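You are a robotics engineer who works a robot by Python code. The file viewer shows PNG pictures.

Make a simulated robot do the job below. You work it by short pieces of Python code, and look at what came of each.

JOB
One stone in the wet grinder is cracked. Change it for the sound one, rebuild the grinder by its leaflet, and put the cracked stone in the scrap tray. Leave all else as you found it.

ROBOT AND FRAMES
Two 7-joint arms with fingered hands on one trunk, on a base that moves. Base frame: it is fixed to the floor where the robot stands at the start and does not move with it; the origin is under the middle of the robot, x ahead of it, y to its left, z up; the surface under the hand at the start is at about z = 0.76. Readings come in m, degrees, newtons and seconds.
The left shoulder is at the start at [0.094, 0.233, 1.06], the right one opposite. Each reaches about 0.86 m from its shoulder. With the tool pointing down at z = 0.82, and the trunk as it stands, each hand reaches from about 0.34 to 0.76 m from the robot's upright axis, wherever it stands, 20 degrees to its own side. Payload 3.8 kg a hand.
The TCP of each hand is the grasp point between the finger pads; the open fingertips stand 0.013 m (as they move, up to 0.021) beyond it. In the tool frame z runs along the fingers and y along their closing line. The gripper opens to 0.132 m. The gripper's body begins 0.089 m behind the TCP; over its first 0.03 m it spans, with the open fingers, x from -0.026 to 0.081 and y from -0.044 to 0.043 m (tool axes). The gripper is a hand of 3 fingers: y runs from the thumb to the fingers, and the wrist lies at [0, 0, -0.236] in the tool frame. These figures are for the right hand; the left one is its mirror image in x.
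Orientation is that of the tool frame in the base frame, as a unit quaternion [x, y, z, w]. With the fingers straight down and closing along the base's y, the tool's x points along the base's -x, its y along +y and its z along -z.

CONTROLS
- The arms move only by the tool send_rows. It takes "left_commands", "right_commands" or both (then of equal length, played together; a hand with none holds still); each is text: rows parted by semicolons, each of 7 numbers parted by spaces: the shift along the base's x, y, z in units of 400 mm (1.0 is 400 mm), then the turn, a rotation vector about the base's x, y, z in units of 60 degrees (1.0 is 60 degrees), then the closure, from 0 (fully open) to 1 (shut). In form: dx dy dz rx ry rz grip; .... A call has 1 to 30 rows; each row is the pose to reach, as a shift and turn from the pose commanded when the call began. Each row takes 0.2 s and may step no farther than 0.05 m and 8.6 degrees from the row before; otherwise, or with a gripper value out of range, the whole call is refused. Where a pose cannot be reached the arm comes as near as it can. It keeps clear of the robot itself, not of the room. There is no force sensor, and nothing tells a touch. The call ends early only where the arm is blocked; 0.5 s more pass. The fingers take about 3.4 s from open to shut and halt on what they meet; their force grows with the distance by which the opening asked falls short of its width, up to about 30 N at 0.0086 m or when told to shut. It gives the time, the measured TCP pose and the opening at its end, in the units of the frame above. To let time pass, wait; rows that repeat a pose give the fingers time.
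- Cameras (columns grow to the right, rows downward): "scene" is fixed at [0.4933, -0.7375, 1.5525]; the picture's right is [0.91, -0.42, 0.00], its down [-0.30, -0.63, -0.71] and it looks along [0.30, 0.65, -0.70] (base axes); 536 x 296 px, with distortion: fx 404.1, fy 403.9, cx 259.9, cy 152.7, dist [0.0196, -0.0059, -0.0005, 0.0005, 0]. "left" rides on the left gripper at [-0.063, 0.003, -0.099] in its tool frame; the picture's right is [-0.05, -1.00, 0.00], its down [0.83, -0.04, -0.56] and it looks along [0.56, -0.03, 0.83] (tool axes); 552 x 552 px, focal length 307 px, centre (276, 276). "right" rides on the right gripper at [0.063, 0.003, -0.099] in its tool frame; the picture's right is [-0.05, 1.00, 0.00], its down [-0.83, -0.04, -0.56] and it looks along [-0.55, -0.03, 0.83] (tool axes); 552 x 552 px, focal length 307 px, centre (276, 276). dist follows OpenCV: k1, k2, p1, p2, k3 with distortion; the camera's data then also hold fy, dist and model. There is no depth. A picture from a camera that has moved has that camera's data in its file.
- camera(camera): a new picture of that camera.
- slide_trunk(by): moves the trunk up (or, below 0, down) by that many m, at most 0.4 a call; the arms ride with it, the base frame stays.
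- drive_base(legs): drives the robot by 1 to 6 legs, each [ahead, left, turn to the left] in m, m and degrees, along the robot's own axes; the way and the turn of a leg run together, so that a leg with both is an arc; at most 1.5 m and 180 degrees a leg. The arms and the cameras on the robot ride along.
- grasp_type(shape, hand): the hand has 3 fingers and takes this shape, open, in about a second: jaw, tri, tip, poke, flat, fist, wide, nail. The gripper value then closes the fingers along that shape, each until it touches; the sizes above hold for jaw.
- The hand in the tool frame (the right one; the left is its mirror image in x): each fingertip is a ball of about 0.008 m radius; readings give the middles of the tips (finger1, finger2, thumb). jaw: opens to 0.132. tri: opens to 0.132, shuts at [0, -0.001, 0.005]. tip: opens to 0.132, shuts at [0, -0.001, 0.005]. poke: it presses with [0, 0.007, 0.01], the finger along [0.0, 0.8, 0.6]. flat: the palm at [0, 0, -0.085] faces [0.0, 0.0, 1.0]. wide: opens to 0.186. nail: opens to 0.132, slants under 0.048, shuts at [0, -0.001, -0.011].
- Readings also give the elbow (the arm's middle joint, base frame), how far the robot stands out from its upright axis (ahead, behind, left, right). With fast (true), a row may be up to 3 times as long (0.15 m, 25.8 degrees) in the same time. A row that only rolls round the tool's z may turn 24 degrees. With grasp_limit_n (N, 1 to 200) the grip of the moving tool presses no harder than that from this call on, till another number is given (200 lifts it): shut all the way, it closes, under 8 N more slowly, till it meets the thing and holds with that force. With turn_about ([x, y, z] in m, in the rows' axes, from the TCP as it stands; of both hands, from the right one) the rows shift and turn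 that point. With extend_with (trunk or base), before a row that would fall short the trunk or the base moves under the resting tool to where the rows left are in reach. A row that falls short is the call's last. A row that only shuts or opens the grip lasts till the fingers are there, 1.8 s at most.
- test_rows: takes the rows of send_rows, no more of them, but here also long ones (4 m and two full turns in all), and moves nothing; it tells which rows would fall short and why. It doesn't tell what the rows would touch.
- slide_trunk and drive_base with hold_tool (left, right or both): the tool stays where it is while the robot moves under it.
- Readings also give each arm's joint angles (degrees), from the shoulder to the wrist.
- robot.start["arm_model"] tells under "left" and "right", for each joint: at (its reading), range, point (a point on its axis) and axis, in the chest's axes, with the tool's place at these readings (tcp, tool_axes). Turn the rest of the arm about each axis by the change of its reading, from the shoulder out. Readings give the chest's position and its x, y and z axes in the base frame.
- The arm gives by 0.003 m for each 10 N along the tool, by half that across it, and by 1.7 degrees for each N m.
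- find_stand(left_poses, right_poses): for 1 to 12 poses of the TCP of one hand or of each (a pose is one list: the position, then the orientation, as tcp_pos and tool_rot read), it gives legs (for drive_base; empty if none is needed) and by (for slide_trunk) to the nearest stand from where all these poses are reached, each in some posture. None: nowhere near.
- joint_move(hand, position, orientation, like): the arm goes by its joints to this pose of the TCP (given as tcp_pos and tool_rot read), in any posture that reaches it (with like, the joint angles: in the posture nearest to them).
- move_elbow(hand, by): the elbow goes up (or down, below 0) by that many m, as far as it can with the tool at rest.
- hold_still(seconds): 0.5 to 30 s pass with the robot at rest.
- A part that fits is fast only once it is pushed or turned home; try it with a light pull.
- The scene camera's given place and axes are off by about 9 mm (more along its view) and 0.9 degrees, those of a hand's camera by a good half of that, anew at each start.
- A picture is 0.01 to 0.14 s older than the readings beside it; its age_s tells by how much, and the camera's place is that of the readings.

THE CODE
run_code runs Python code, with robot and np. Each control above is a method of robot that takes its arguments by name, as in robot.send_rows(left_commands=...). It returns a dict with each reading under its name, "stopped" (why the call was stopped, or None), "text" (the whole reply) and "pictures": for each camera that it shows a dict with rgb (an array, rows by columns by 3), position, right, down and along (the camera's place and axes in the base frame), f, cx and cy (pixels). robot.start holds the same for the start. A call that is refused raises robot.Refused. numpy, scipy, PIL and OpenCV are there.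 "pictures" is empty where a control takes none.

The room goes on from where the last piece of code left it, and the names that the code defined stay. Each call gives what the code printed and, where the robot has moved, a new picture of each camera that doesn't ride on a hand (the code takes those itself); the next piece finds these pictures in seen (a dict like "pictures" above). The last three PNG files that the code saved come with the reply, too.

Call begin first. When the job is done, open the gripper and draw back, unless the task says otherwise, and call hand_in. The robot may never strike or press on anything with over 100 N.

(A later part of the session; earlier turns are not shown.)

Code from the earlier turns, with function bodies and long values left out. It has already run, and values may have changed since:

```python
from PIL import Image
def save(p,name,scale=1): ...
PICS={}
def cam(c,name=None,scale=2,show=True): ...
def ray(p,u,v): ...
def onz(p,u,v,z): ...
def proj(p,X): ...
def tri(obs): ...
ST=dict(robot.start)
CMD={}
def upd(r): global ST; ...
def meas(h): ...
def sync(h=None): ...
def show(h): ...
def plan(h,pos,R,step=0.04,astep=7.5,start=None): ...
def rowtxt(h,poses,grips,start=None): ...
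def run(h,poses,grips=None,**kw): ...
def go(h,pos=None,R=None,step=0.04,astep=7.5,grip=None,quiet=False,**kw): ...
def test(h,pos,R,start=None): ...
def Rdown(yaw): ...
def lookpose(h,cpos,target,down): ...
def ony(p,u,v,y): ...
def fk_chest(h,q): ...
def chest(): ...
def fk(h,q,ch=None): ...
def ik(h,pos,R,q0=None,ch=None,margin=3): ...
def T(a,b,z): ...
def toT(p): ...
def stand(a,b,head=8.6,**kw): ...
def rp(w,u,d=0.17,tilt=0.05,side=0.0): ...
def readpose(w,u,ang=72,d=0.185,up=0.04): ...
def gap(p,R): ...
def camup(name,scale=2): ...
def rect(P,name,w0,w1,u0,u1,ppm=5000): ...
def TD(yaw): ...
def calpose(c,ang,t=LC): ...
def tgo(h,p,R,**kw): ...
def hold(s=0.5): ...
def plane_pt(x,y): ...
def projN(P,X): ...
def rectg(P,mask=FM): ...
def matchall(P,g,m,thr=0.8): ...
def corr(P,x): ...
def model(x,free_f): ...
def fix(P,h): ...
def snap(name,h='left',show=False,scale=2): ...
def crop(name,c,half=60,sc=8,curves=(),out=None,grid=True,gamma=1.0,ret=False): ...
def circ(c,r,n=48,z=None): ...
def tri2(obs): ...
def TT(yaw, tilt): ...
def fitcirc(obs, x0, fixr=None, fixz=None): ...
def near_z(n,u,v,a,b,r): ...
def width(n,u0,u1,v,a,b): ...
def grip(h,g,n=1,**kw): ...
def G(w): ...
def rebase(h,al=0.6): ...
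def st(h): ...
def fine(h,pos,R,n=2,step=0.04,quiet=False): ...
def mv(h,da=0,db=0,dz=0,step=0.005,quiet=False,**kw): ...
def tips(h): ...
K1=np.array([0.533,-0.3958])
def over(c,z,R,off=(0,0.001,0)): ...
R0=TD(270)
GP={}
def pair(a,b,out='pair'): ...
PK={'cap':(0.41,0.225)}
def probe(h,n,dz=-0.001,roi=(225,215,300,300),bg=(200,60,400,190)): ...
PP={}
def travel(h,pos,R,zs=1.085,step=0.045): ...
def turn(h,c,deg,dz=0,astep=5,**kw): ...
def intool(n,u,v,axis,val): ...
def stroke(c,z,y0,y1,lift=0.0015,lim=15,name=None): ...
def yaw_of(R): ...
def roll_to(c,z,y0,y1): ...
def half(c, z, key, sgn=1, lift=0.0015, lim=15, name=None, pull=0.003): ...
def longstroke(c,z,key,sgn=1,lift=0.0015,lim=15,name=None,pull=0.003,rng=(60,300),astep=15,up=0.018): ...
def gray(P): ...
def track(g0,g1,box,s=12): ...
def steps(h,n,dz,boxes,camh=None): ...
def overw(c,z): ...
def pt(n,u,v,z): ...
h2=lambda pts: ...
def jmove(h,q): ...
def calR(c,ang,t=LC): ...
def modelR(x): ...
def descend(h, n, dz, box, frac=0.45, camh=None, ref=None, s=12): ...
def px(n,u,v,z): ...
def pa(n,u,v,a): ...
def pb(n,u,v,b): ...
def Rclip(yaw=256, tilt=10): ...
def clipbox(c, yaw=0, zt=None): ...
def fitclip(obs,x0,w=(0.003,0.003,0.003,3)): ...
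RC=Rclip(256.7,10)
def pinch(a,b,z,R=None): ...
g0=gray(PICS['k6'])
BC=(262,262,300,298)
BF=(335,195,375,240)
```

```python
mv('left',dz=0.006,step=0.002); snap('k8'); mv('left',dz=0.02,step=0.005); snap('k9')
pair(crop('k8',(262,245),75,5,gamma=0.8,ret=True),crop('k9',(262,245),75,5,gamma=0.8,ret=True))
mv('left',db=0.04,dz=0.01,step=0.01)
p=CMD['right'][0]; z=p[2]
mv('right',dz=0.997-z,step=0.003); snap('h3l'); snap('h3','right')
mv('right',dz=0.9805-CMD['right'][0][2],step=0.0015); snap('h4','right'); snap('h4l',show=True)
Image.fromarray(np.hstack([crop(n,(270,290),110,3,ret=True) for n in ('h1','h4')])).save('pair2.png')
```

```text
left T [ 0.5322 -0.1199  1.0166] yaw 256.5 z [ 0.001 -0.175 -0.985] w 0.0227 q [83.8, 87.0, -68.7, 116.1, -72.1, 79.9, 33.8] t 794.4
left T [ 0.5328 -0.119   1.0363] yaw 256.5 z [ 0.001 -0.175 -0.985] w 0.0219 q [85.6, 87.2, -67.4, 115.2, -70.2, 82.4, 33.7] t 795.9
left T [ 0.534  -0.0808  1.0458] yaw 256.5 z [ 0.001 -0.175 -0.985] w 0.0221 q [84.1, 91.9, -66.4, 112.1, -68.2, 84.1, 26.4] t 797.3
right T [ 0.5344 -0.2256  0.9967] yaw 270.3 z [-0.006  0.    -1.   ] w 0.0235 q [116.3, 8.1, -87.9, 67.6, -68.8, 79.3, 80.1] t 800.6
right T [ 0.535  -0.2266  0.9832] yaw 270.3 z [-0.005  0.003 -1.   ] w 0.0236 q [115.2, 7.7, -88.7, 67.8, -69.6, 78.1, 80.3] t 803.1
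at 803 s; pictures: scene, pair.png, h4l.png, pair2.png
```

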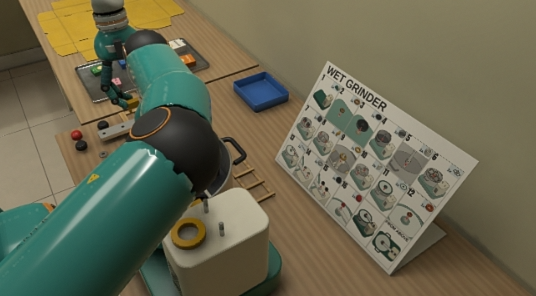

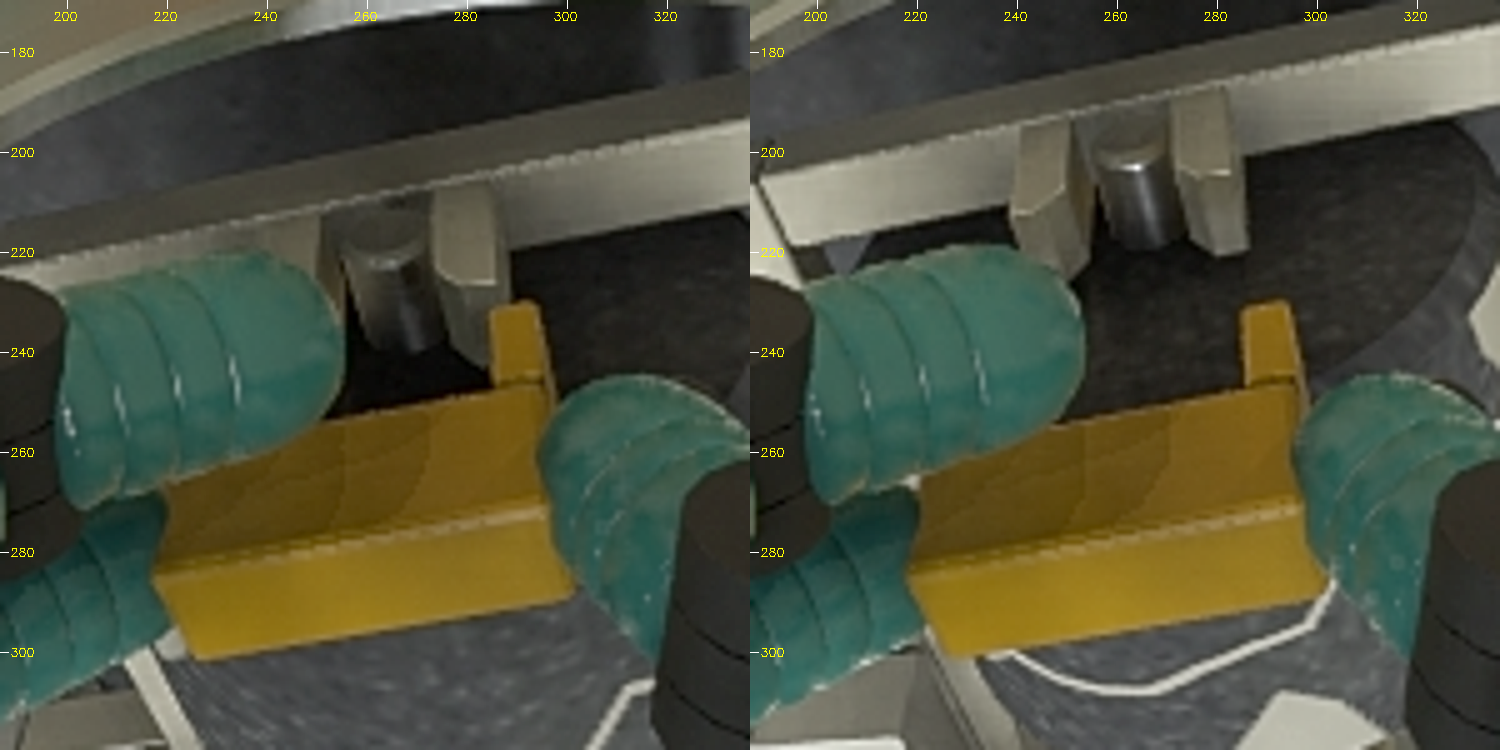

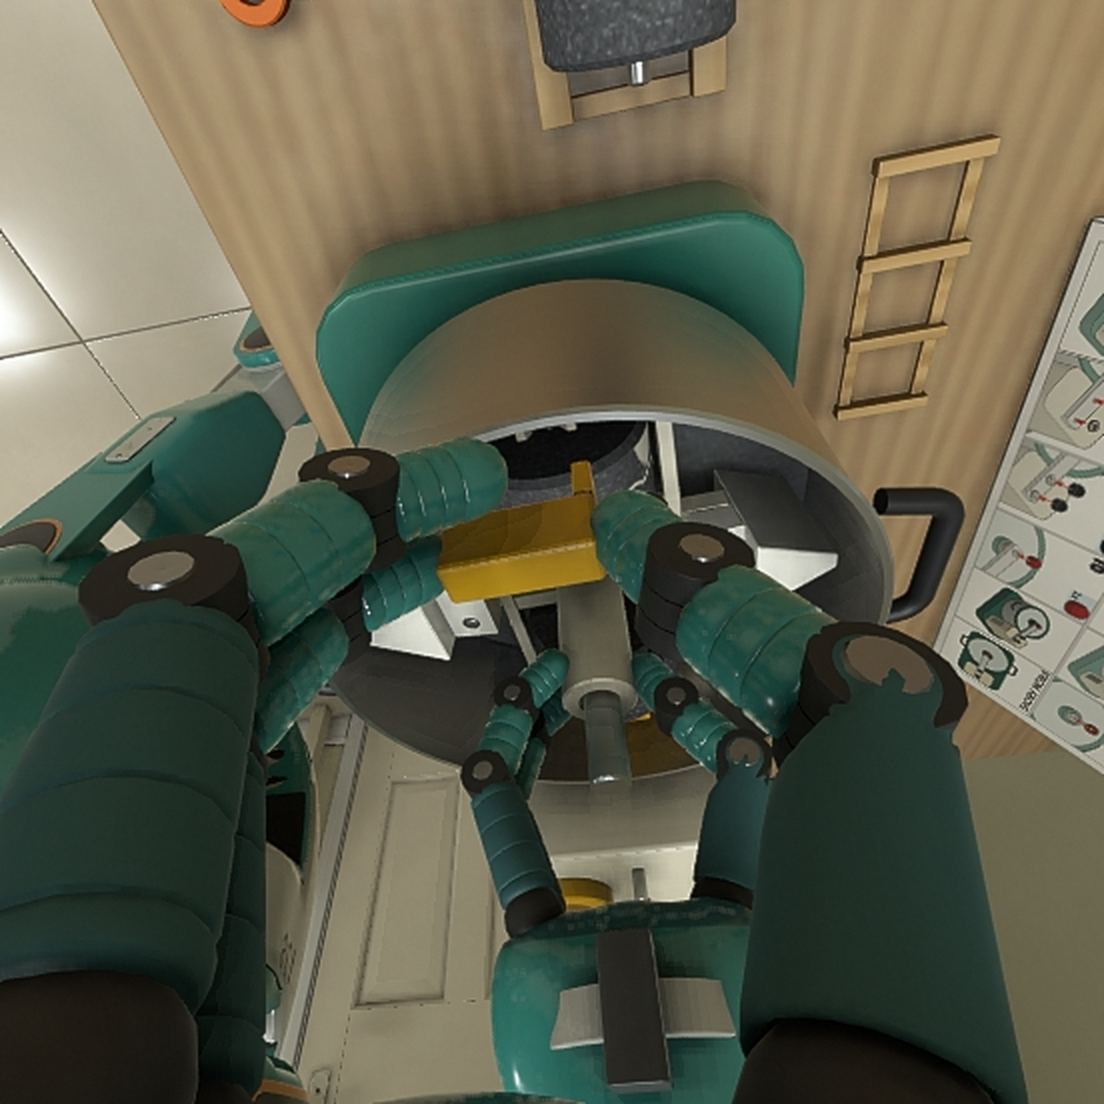

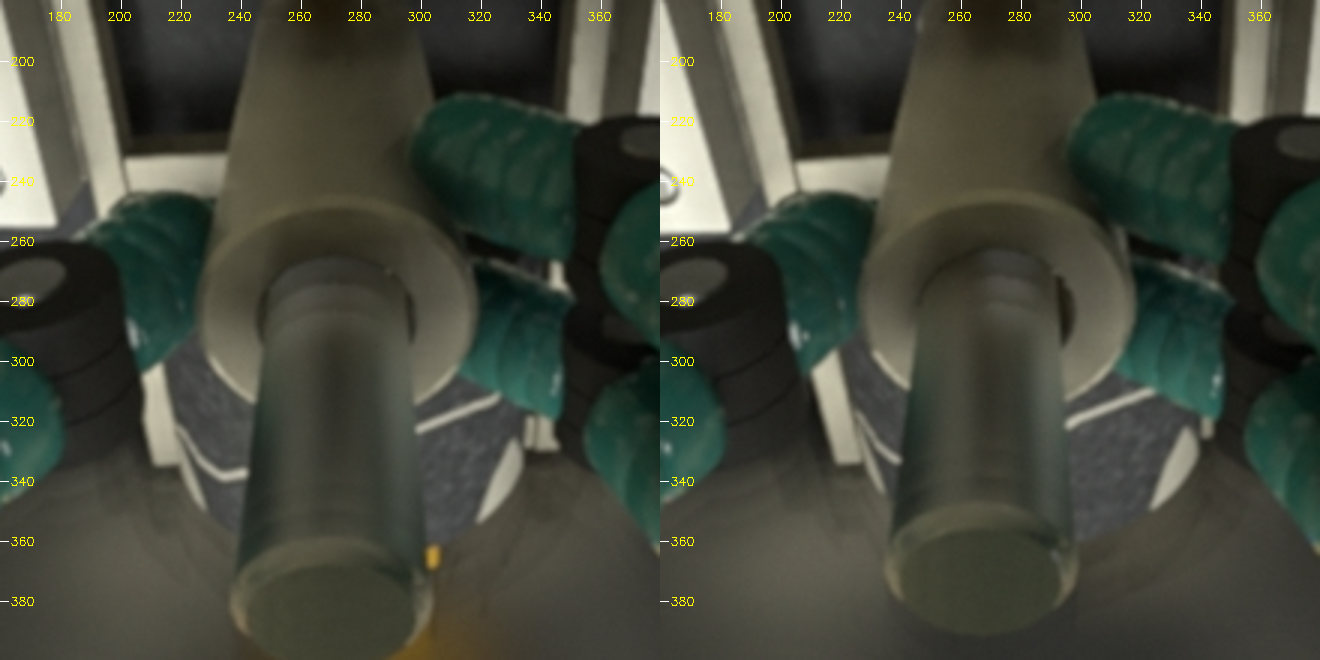

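```python
g0=gray(PICS['h1'])
for i in range(5):
    mv('right',dz=-0.0015,quiet=True); hold(); g=gray(snap('h4','right')); t=track(g0,g,(240,350,305,400),14)
    print('cmd %.4f meas %.4f'%(CMD['right'][0][2],ST['right_tcp_pos'][2]),t)
    if t[1]>-1.0: break
Image.fromarray(np.hstack([crop(n,(270,290),110,3,ret=True) for n in ('h1','h4')])).save('pair2.png')
```

```text
cmd 0.9790 meas 0.9828 [ -3.51 -10.68   0.73]
cmd 0.9775 meas 0.9824 [-3.29 -4.39  0.79]
cmd 0.9760 meas 0.9823 [-3.65 -4.29  0.79]
cmd 0.9745 meas 0.9821 [-3.5  -4.01  0.79]
cmd 0.9730 meas 0.9817 [-3.58 -2.07  0.78]
at 808 s; pictures: scene, pair2.png
```

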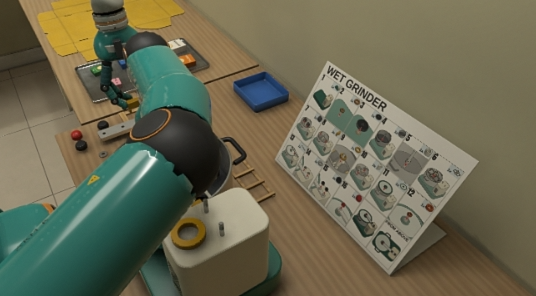

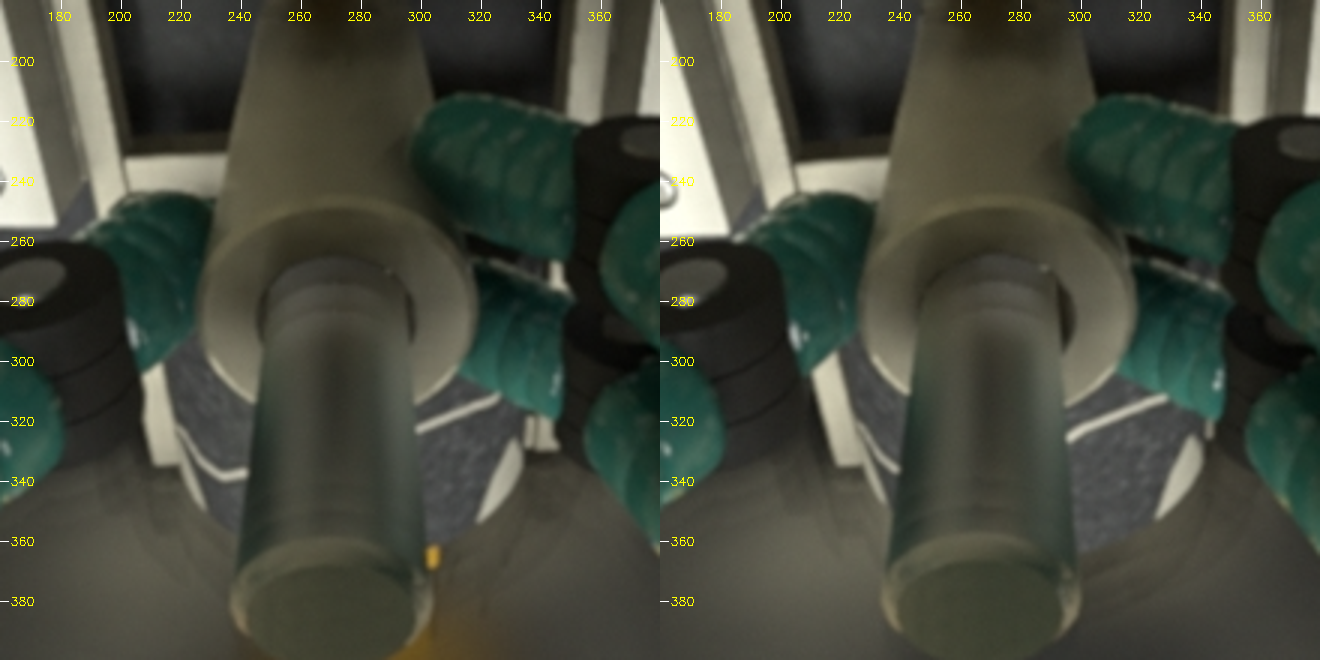

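```python
mv('right',dz=0.004,step=0.002)
print(grip('right',G(0.055),2)); hold(1); st('right'); snap('h5','right')
rebase('right',1.0)
mv('right',dz=1.10-CMD['right'][0][2],step=0.015)
go('right',T(0.50,-0.70,1.10),TD(290),quiet=True); st('right')
PK['clip']=(0.582,-0.42)
go('left',pinch(0.535,-0.10,1.09),RC,quiet=True,step=0.02)
go('left',pinch(*PK['clip'],1.09),RC,quiet=True,step=0.025); fine('left',pinch(*PK['clip'],1.06),RC,step=0.01); snap('cp0',show=True)
```

```text
right T [ 0.5349 -0.2276  0.9822] yaw 270.3 z [-0.004  0.002 -1.   ] w 0.0241 q [115.1, 7.7, -88.8, 68.0, -69.7, 78.0, 80.4] t 808.7
(0.0559, array([[ 0.012 ,  0.0359,  0.0047],
       [-0.0123,  0.0357,  0.0042],
       [-0.0002, -0.0364,  0.0034]]))
right T [ 0.5342 -0.2265  0.9791] yaw 270.3 z [-0.003  0.003 -1.   ] w 0.0559 q [114.8, 7.5, -89.1, 68.0, -70.0, 77.6, 80.4] t 811.1
right T [ 0.5357 -0.2255  1.0985] yaw 270.3 z [-0.003  0.003 -1.   ] w 0.0559 q [124.2, 10.1, -82.1, 61.6, -63.3, 89.2, 76.5] t 813.9
right T [ 0.5011 -0.6989  1.0985] yaw 289.7 z [ 0.  0. -1.] w 0.056 q [107.0, 92.5, -80.2, 119.8, -67.0, 92.1, 30.9] t 816.9
left T [ 0.5848 -0.4127  1.0624] yaw 256.4 z [-0.    -0.171 -0.985] w 0.0221 q [104.6, 39.4, -72.7, 91.1, -75.0, 83.9, 60.7] t 823.8
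at 824 s; pictures: scene, cp0.png
```

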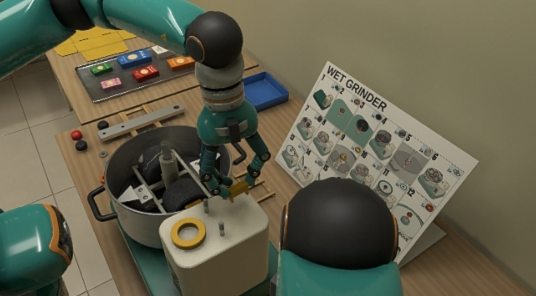

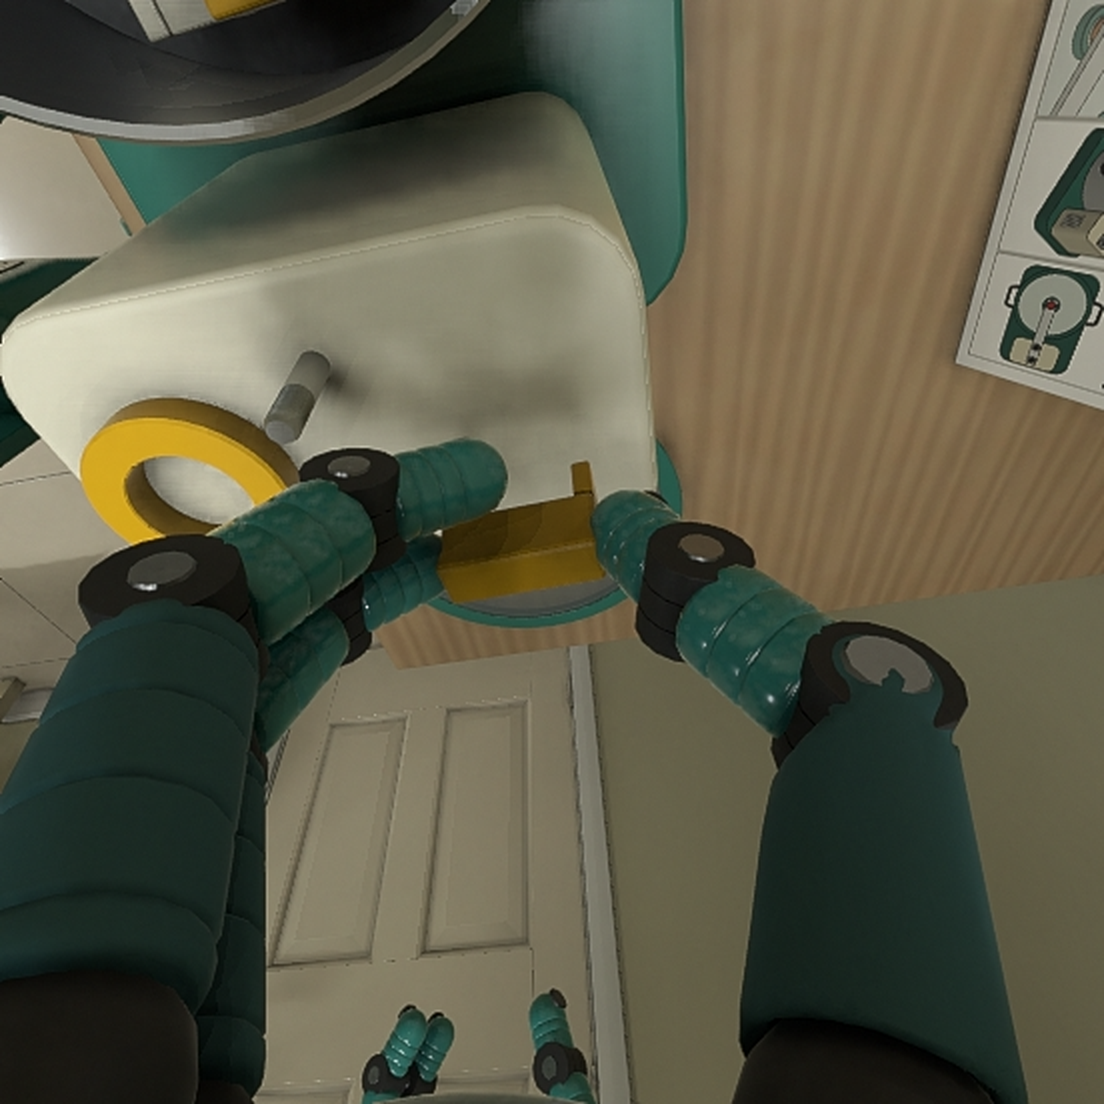

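```python
PK['clip']=(0.589,-0.43)
fine('left',pinch(*PK['clip'],1.04),RC,step=0.008); fine('left',pinch(*PK['clip'],1.028),RC,step=0.004,n=1)
snap('pr'); u,v=proj(PICS['pr'],T(*K1,1.012)).astype(int); print(u,v)
print(descend('left',9,-0.001,(u-18,v-18,u+18,v+14))); snap('cp1',show=True)
```

```text
left T [ 0.5899 -0.4225  1.0421] yaw 256.3 z [ 0.001 -0.172 -0.985] w 0.0221 q [103.4, 37.1, -73.8, 89.1, -76.7, 82.4, 60.2] t 825.8
left T [ 0.5905 -0.4236  1.03  ] yaw 256.5 z [-0.001 -0.173 -0.985] w 0.0221 q [102.4, 36.7, -74.4, 89.3, -77.6, 81.4, 60.3] t 827.4
104 205
cmd 1.0304 meas 1.0284 w 0.0221 [-1.04  1.25  0.98]
cmd 1.0294 meas 1.0293 w 0.0221 [-0.8   1.3   0.98]
cmd 1.0284 meas 1.0294 w 0.0221 [ 0.04 -0.07  1.  ]
cmd 1.0274 meas 1.0288 w 0.0222 [-0.92  0.62  0.98]
cmd 1.0264 meas 1.0270 w 0.0225 [0.62 0.3  0.97]
cmd 1.0254 meas 1.0267 w 0.0228 [-0.9   0.15  0.99]
cmd 1.0244 meas 1.0266 w 0.0228 [-0.13  0.05  0.99]
cmd 1.0234 meas 1.0276 w 0.0229 [-0.07  0.02  1.  ]
True
at 831 s; pictures: scene, cp1.png
```

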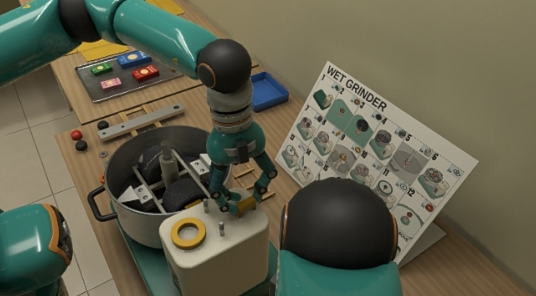

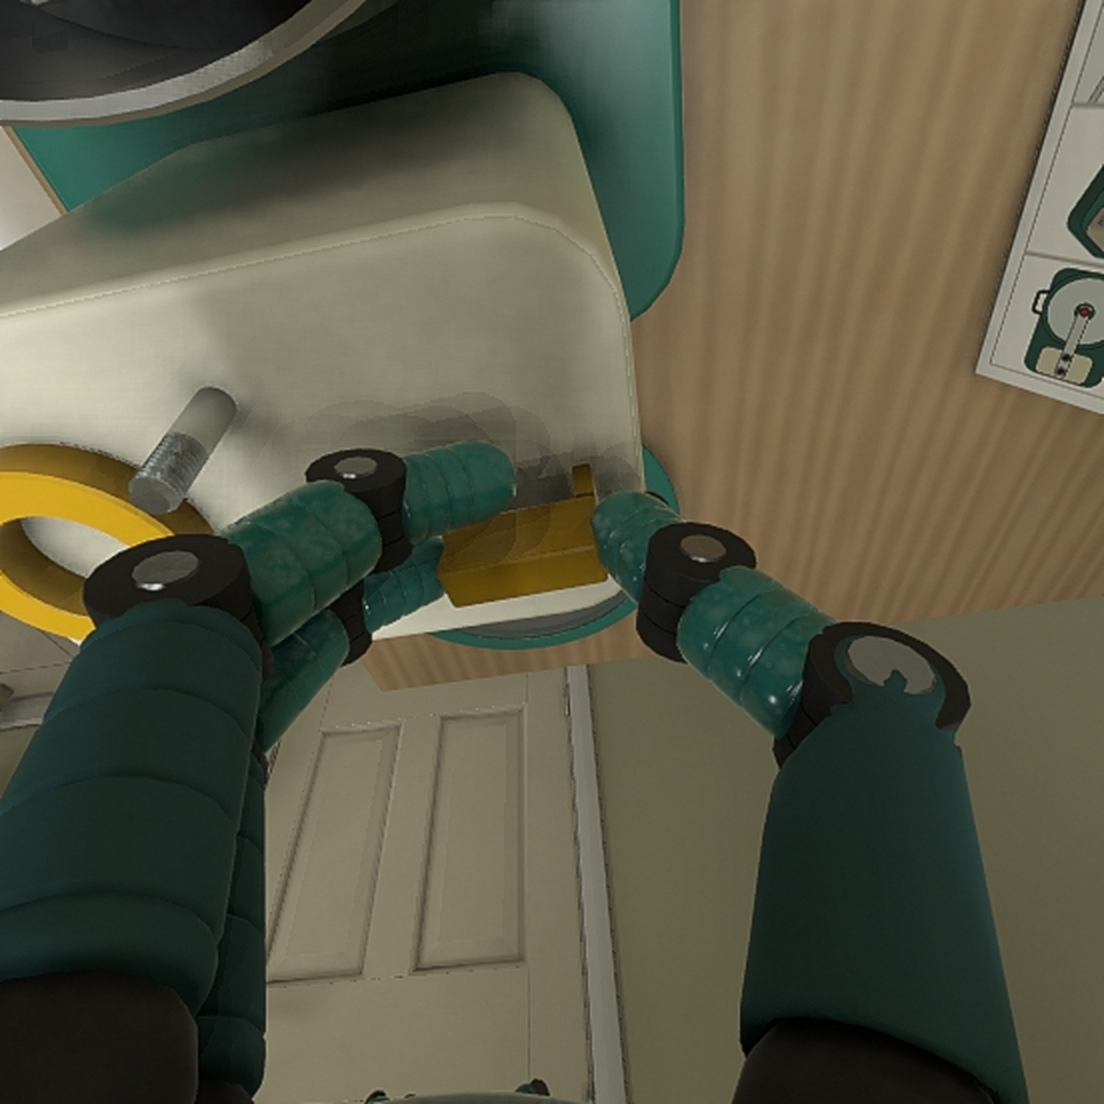

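```python
mv('left',dz=0.003,step=0.001)
print(grip('left',G(0.031),2)); snap('cp2'); print(grip('left',G(0.044),2)); st('left'); snap('cp3'); PP['clip']=(CMD['left'],meas('left'))
mv('left',dz=0.04,step=0.006); snap('cp4')
Image.fromarray(np.hstack([crop(n,(262,255),62,4,gamma=0.8,ret=True) for n in ('cp1','cp3','cp4')])).save('pair.png')
grip('left',0,1)
go('left',T(0.535,-0.2,1.08),R0,quiet=True); fine('left',T(0.535,-0.19,1.01),R0,step=0.015); hold(); snap('st0',show=True)
```

```text
left T [ 0.5902 -0.4249  1.028 ] yaw 256.4 z [ 0.002 -0.174 -0.985] w 0.0229 q [102.1, 36.7, -74.5, 89.5, -77.9, 81.0, 60.4] t 831.7
(0.0305, array([[-0.0128,  0.0218,  0.0043],
       [ 0.0122,  0.0255,  0.0062],
       [-0.0002, -0.025 ,  0.0041]]))
(0.0437, array([[-0.0128,  0.0297,  0.005 ],
       [ 0.0117,  0.0298,  0.0054],
       [-0.0003, -0.0306,  0.0036]]))
left T [ 0.5918 -0.4229  1.0269] yaw 256.3 z [ 0.001 -0.172 -0.985] w 0.0437 q [102.0, 36.6, -74.7, 89.6, -78.1, 80.9, 60.4] t 833.8
left T [ 0.592  -0.4246  1.0658] yaw 256.3 z [ 0.001 -0.172 -0.985] w 0.0437 q [105.3, 37.2, -72.5, 87.8, -74.9, 84.5, 59.8] t 835.5
left T [ 0.5347 -0.1902  1.011 ] yaw 270.0 z [-0.007  0.002 -1.   ] w 0.1305 q [95.5, 71.9, -77.2, 117.2, -78.4, 85.2, 65.0] t 841.3
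at 842 s; pictures: scene, pair.png, st0.png
```

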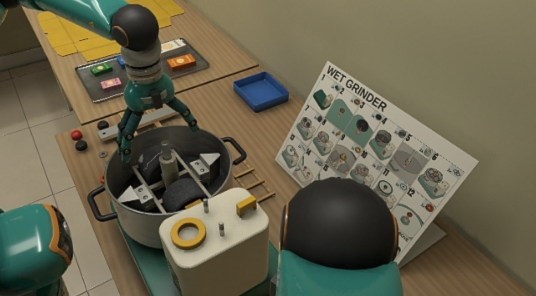

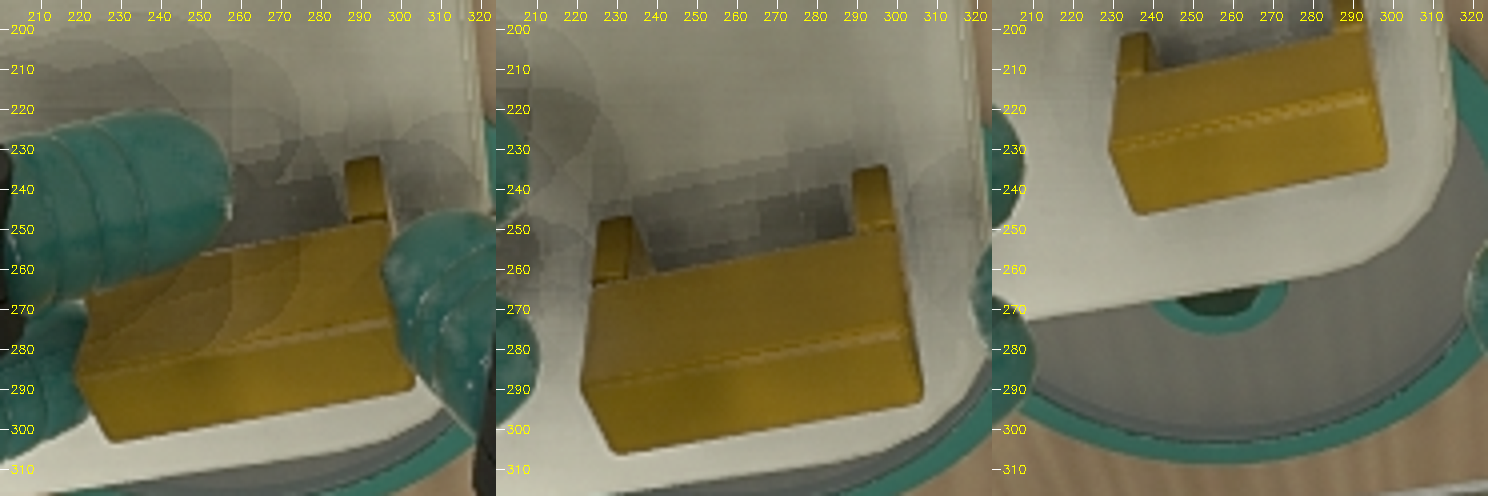

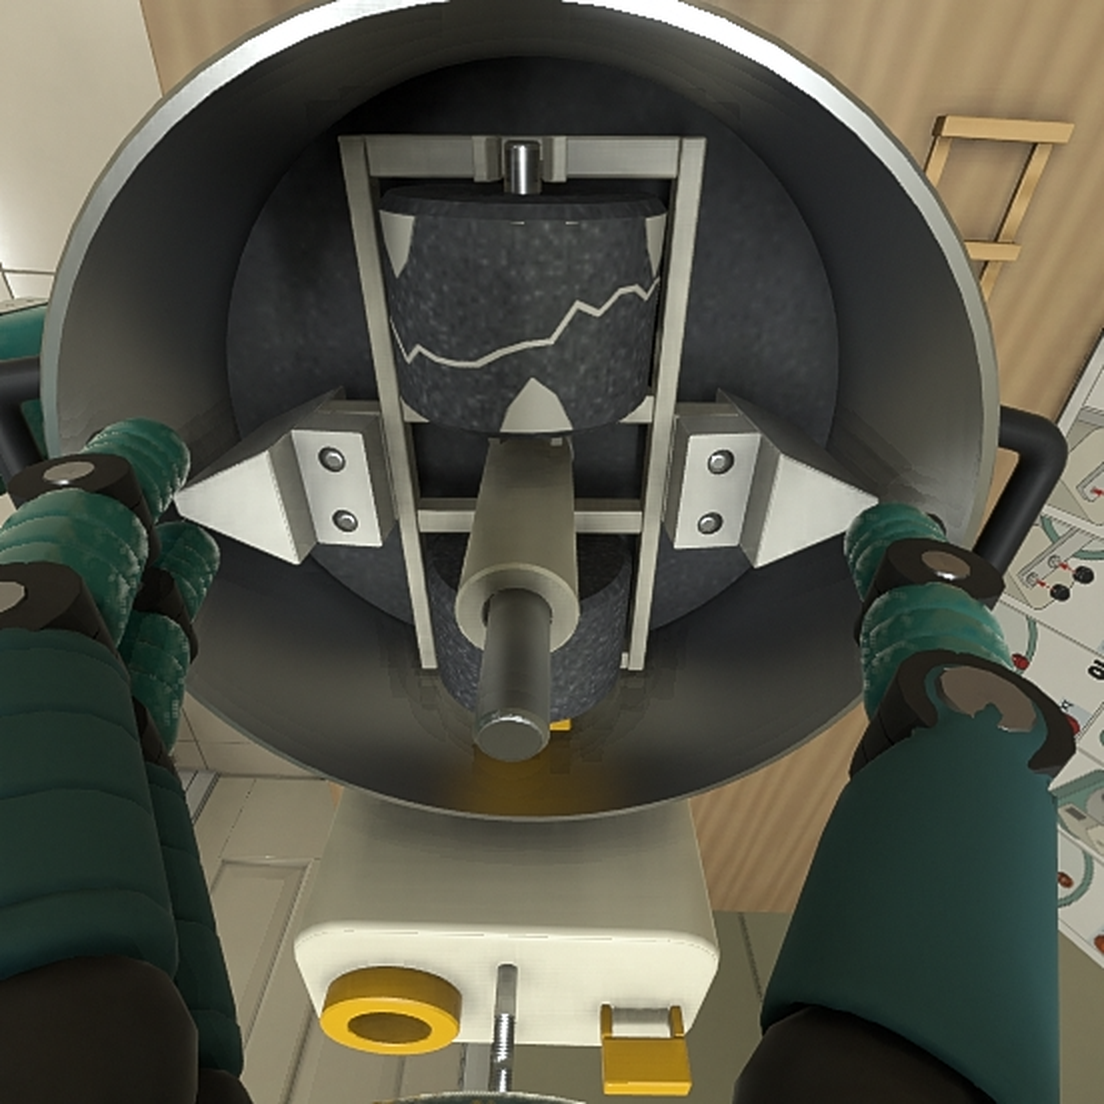

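```python
fr=[pt('st0',u,v,0.908) for u,v in [(339,135),(706,138),(421,668),(644,670)]]; print(fr)
ax=((fr[0]+fr[1])-(fr[2]+fr[3]))/2; HY=np.degrees(np.arctan2(-ax[0],ax[1])); print('yaw',HY,np.degrees(np.arctan2(*(fr[1]-fr[0])[[1,0]])),'mid',np.mean(fr,0))
print('axle end',pt('st0',522,141,0.913),'axle root',pt('st0',524,194,0.917),'stone top edges',pt('st0',527,219,0.955),pt('st0',533,431,0.955),'sides',pt('st0',385,235,0.913),pt('st0',668,235,0.913))
eR=np.array([-np.sin(np.radians(HY)),np.cos(np.radians(HY))]); SC=np.mean(fr,0)[:2]+eR*0.0613; print(SC)
```

```text
[array([ 0.4779, -0.1258,  0.908 ]), array([ 0.5789, -0.1215,  0.908 ]), array([ 0.4863, -0.3295,  0.908 ]), array([ 0.5892, -0.325 ,  0.908 ])]
yaw 2.629942982938781 2.4610765774644685 mid [ 0.5331 -0.2254  0.908 ]
axle end [ 0.5285 -0.1246  0.913 ] axle root [ 0.5296 -0.1367  0.917 ] stone top edges [ 0.532  -0.1389  0.955 ] [ 0.535 -0.19   0.955] sides [ 0.4892 -0.1494  0.913 ] [ 0.5714 -0.1452  0.913 ]
[ 0.5303 -0.1642]
at 842 s; pictures: none, as the robot has not moved
```

```python
print('shaft here',pt('st0',512,737,1.0296))
SC=np.array([0.531,-0.1642]); RS=TD(270+2.6); SOFF=(0,-0.0004,0)
grip('left',G(0.098),2)
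fine('left',over(SC,0.985,RS,SOFF),RS,step=0.015); hold(); snap('st1')
fine('left',over(SC,0.923,RS,SOFF),RS,step=0.008); hold(); snap('st2',show=True)
print([toT(t) for t in tips('left')])
```

```text
shaft here [ 0.5342 -0.2251  1.0296]
left T [ 0.5292 -0.1649  0.9834] yaw 272.7 z [-0.001  0.001 -1.   ] w 0.0976 q [91.7, 75.6, -78.3, 119.5, -81.6, 82.3, 65.4] t 845.7
left T [ 0.5304 -0.1628  0.9227] yaw 272.6 z [-0.001  0.001 -1.   ] w 0.0976 q [85.2, 72.9, -81.1, 119.1, -89.3, 76.9, 66.6] t 849.1
[array([ 0.4721, -0.1536,  0.9175]), array([ 0.4732, -0.1772,  0.9176]), array([ 0.5903, -0.1606,  0.9193])]
at 850 s; pictures: scene, st2.png
```

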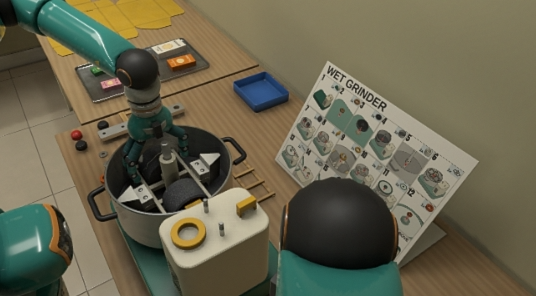

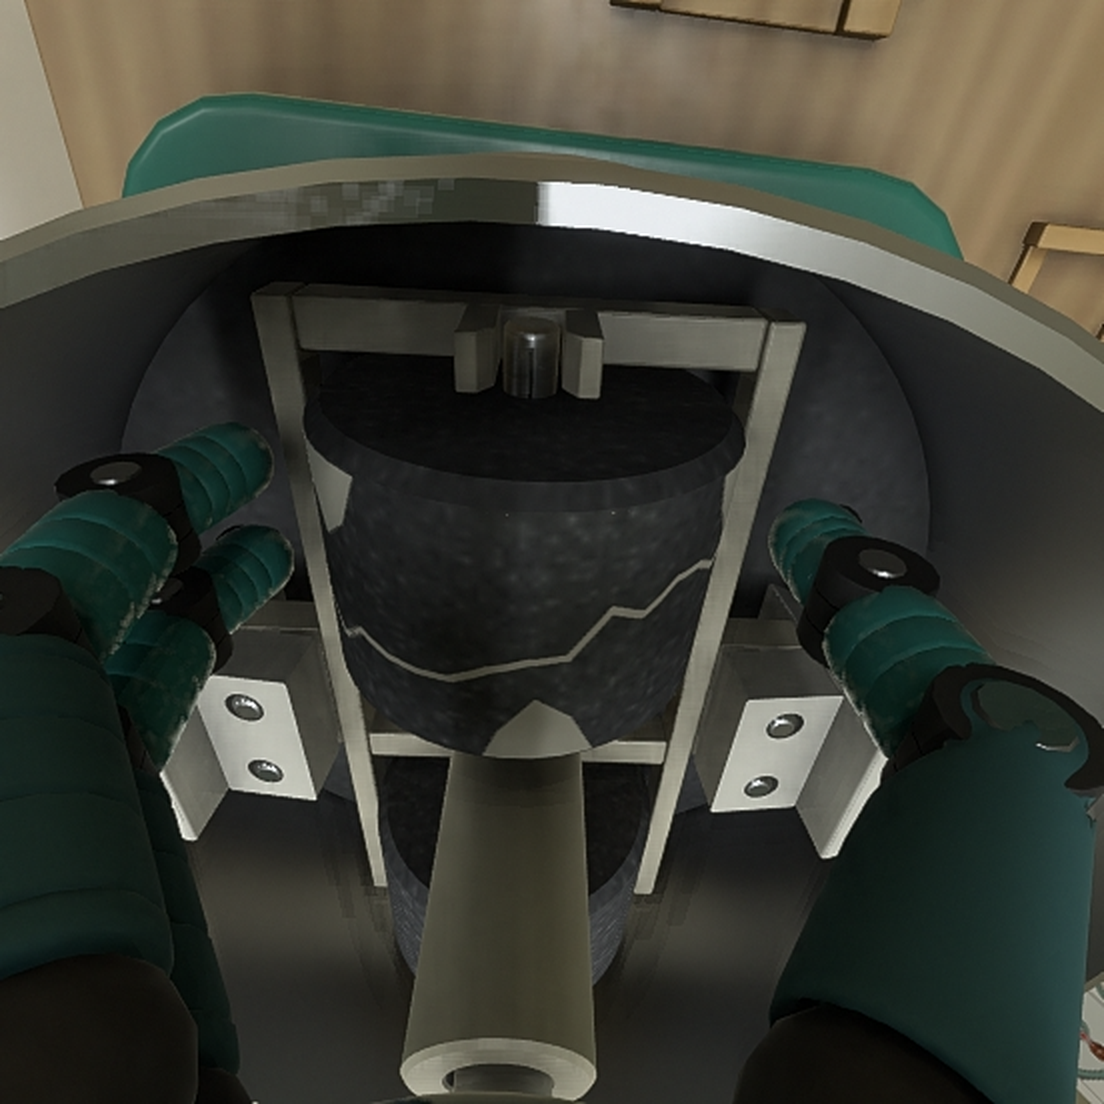

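```python
mv('left',db=-0.0008,quiet=True)
grip('left',G(0.088),1)
print(grip('left',1.0,3,grasp_limit_n=28)); st('left'); snap('st3'); GP['stone']=(CMD['left'],meas('left'))
mv('left',dz=0.008,step=0.0015); snap('st4'); mv('left',dz=0.012,step=0.002); snap('st5'); print(ST['left_fingertips'])
Image.fromarray(np.hstack([crop(n,(264,230),125,2,gamma=0.6,ret=True) for n in ('st3','st4','st5')])).save('pair.png')
```

```text
(0.0726, array([[-0.012 ,  0.0442,  0.0045],
       [ 0.0122,  0.0456,  0.0047],
       [ 0.0005, -0.0458,  0.0036]]))
left T [ 0.5284 -0.1636  0.9236] yaw 272.6 z [-0.001  0.001 -1.   ] w 0.0726 q [85.2, 72.8, -81.1, 119.2, -89.4, 76.9, 66.8] t 852.7
left T [ 0.5324 -0.1651  0.9324] yaw 272.5 z [ 0.007 -0.002 -1.   ] w 0.0724 q [85.8, 73.4, -80.4, 119.6, -88.5, 77.5, 66.7] t 854.5
left T [ 0.5309 -0.1651  0.9423] yaw 272.5 z [ 0.006 -0.    -1.   ] w 0.0723 q [86.8, 73.9, -79.6, 119.6, -87.1, 78.6, 66.4] t 856.2
[[-0.012, 0.0442, 0.0045], [0.0114, 0.044, 0.0052], [0.0005, -0.0458, 0.0036]]
at 856 s; pictures: scene, pair.png
```

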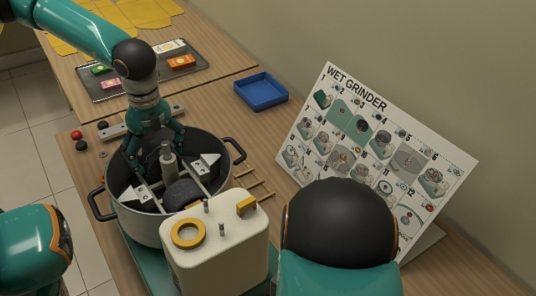

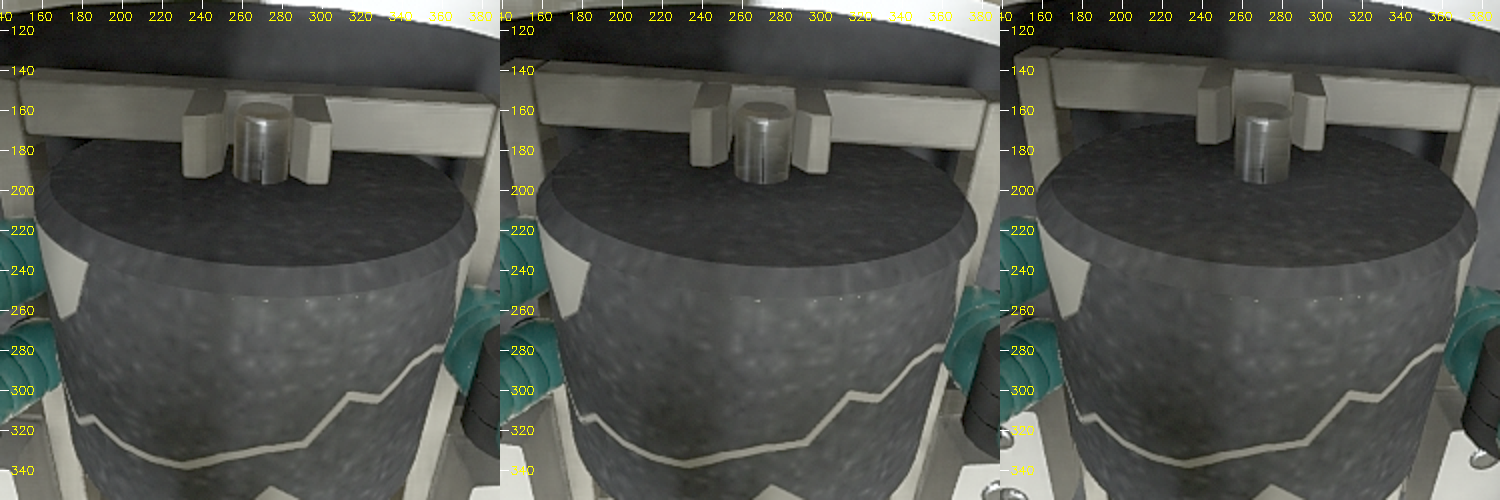

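```python
ims=[]
for i,dz in enumerate((0.02,0.025)):
    mv('left',dz=dz,step=0.003); snap('st%d'%(6+i)); ims.append(crop('st%d'%(6+i),(264,230),125,2,gamma=0.6,ret=True))
mv('left',db=0.004,dz=0.02,step=0.005); mv('left',dz=0.045,step=0.01); snap('st8',show=True); ims.append(crop('st8',(264,230),125,2,gamma=0.6,ret=True))
Image.fromarray(np.hstack(ims)).save('pair.png')
```

```text
left T [ 0.5309 -0.165   0.9623] yaw 272.5 z [ 0.006 -0.    -1.   ] w 0.0723 q [89.2, 74.8, -79.2, 119.7, -84.5, 80.1, 65.9] t 857.9
left T [ 0.5301 -0.1649  0.9886] yaw 272.5 z [ 0.006 -0.    -1.   ] w 0.0723 q [91.4, 75.8, -77.4, 119.5, -81.4, 82.7, 65.3] t 860.1
left T [ 0.5318 -0.1601  1.0083] yaw 272.5 z [ 0.006 -0.    -1.   ] w 0.0723 q [93.0, 76.9, -76.0, 119.0, -79.1, 84.7, 64.2] t 861.4
left T [ 0.53   -0.1607  1.0534] yaw 272.5 z [ 0.006 -0.    -1.   ] w 0.072 q [98.3, 77.9, -74.5, 117.2, -73.7, 89.2, 63.1] t 862.8
at 863 s; pictures: scene, st8.png, pair.png
```

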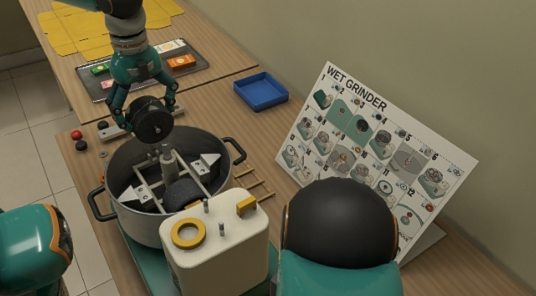

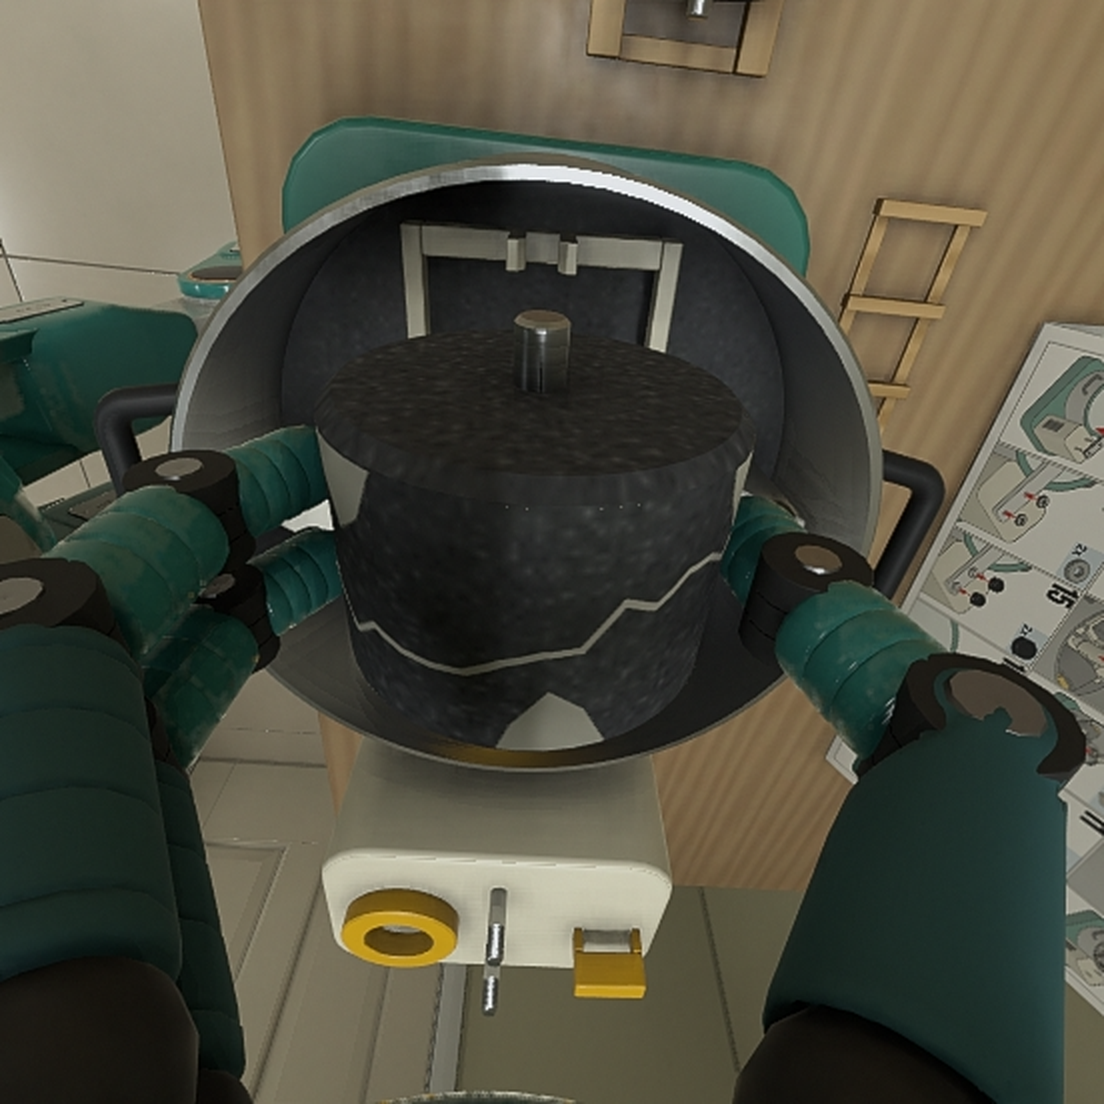

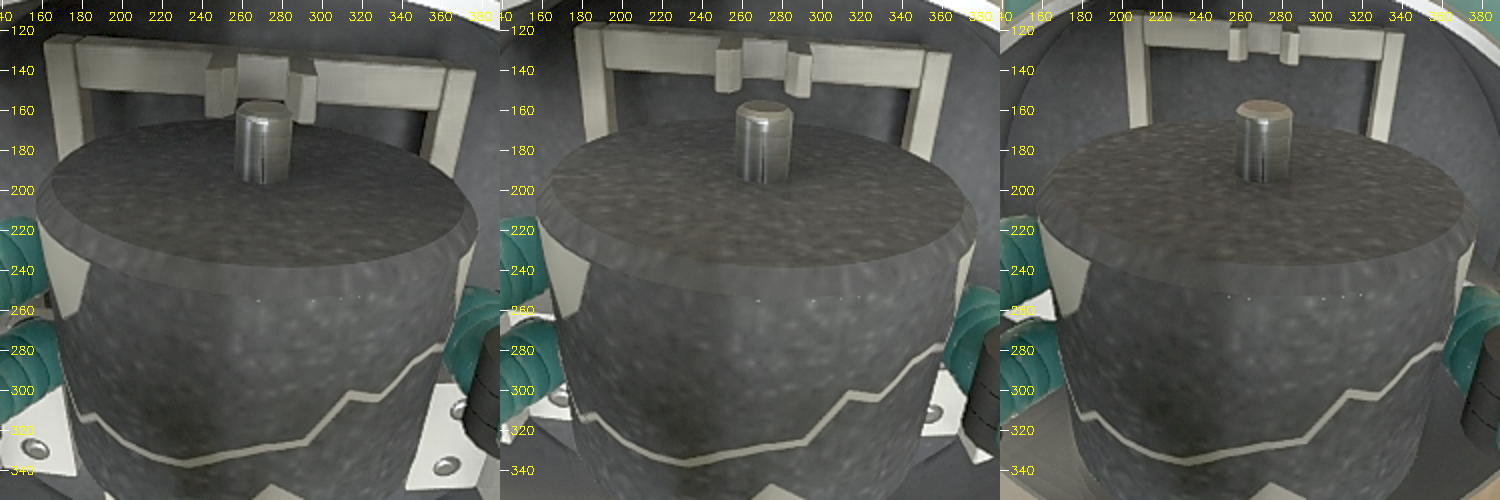

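```python
print(tri2([('l1',558,214),('left',563,245),('lid0',695,254),('h0l',633,166)]),tri2([('l1',688,203),('i4',681,75),('k0',628,109),('i2',280,144)]))
PK['old']=(0.5915,0.092)
go('left',over((0.58,0.02),1.055,R0,SOFF),R0,step=0.025,quiet=True)
go('left',over(PK['old'],0.95,R0,SOFF),R0,step=0.025,quiet=True); fine('left',over(PK['old'],0.87,R0,SOFF),R0,step=0.015); snap('op0',show=True)
```

```text
(array([0.5907, 0.0337, 0.799 ]), [[0.5, 0.9], [1.5, -0.3], [0.3, -1.1], [0.7, -1.1]]) (array([ 0.5897, -0.0455,  0.8026]), [[-1.3, 0.5], [1.2, 1.9], [-0.9, 1.1], [-0.4, -0.1]])
left T [0.5912 0.0919 0.8695] yaw 269.5 z [ 0.003  0.003 -1.   ] w 0.0718 q [71.3, 83.7, -82.6, 83.2, -81.0, 67.9, 12.8] t 870.1
at 870 s; pictures: scene, op0.png
```

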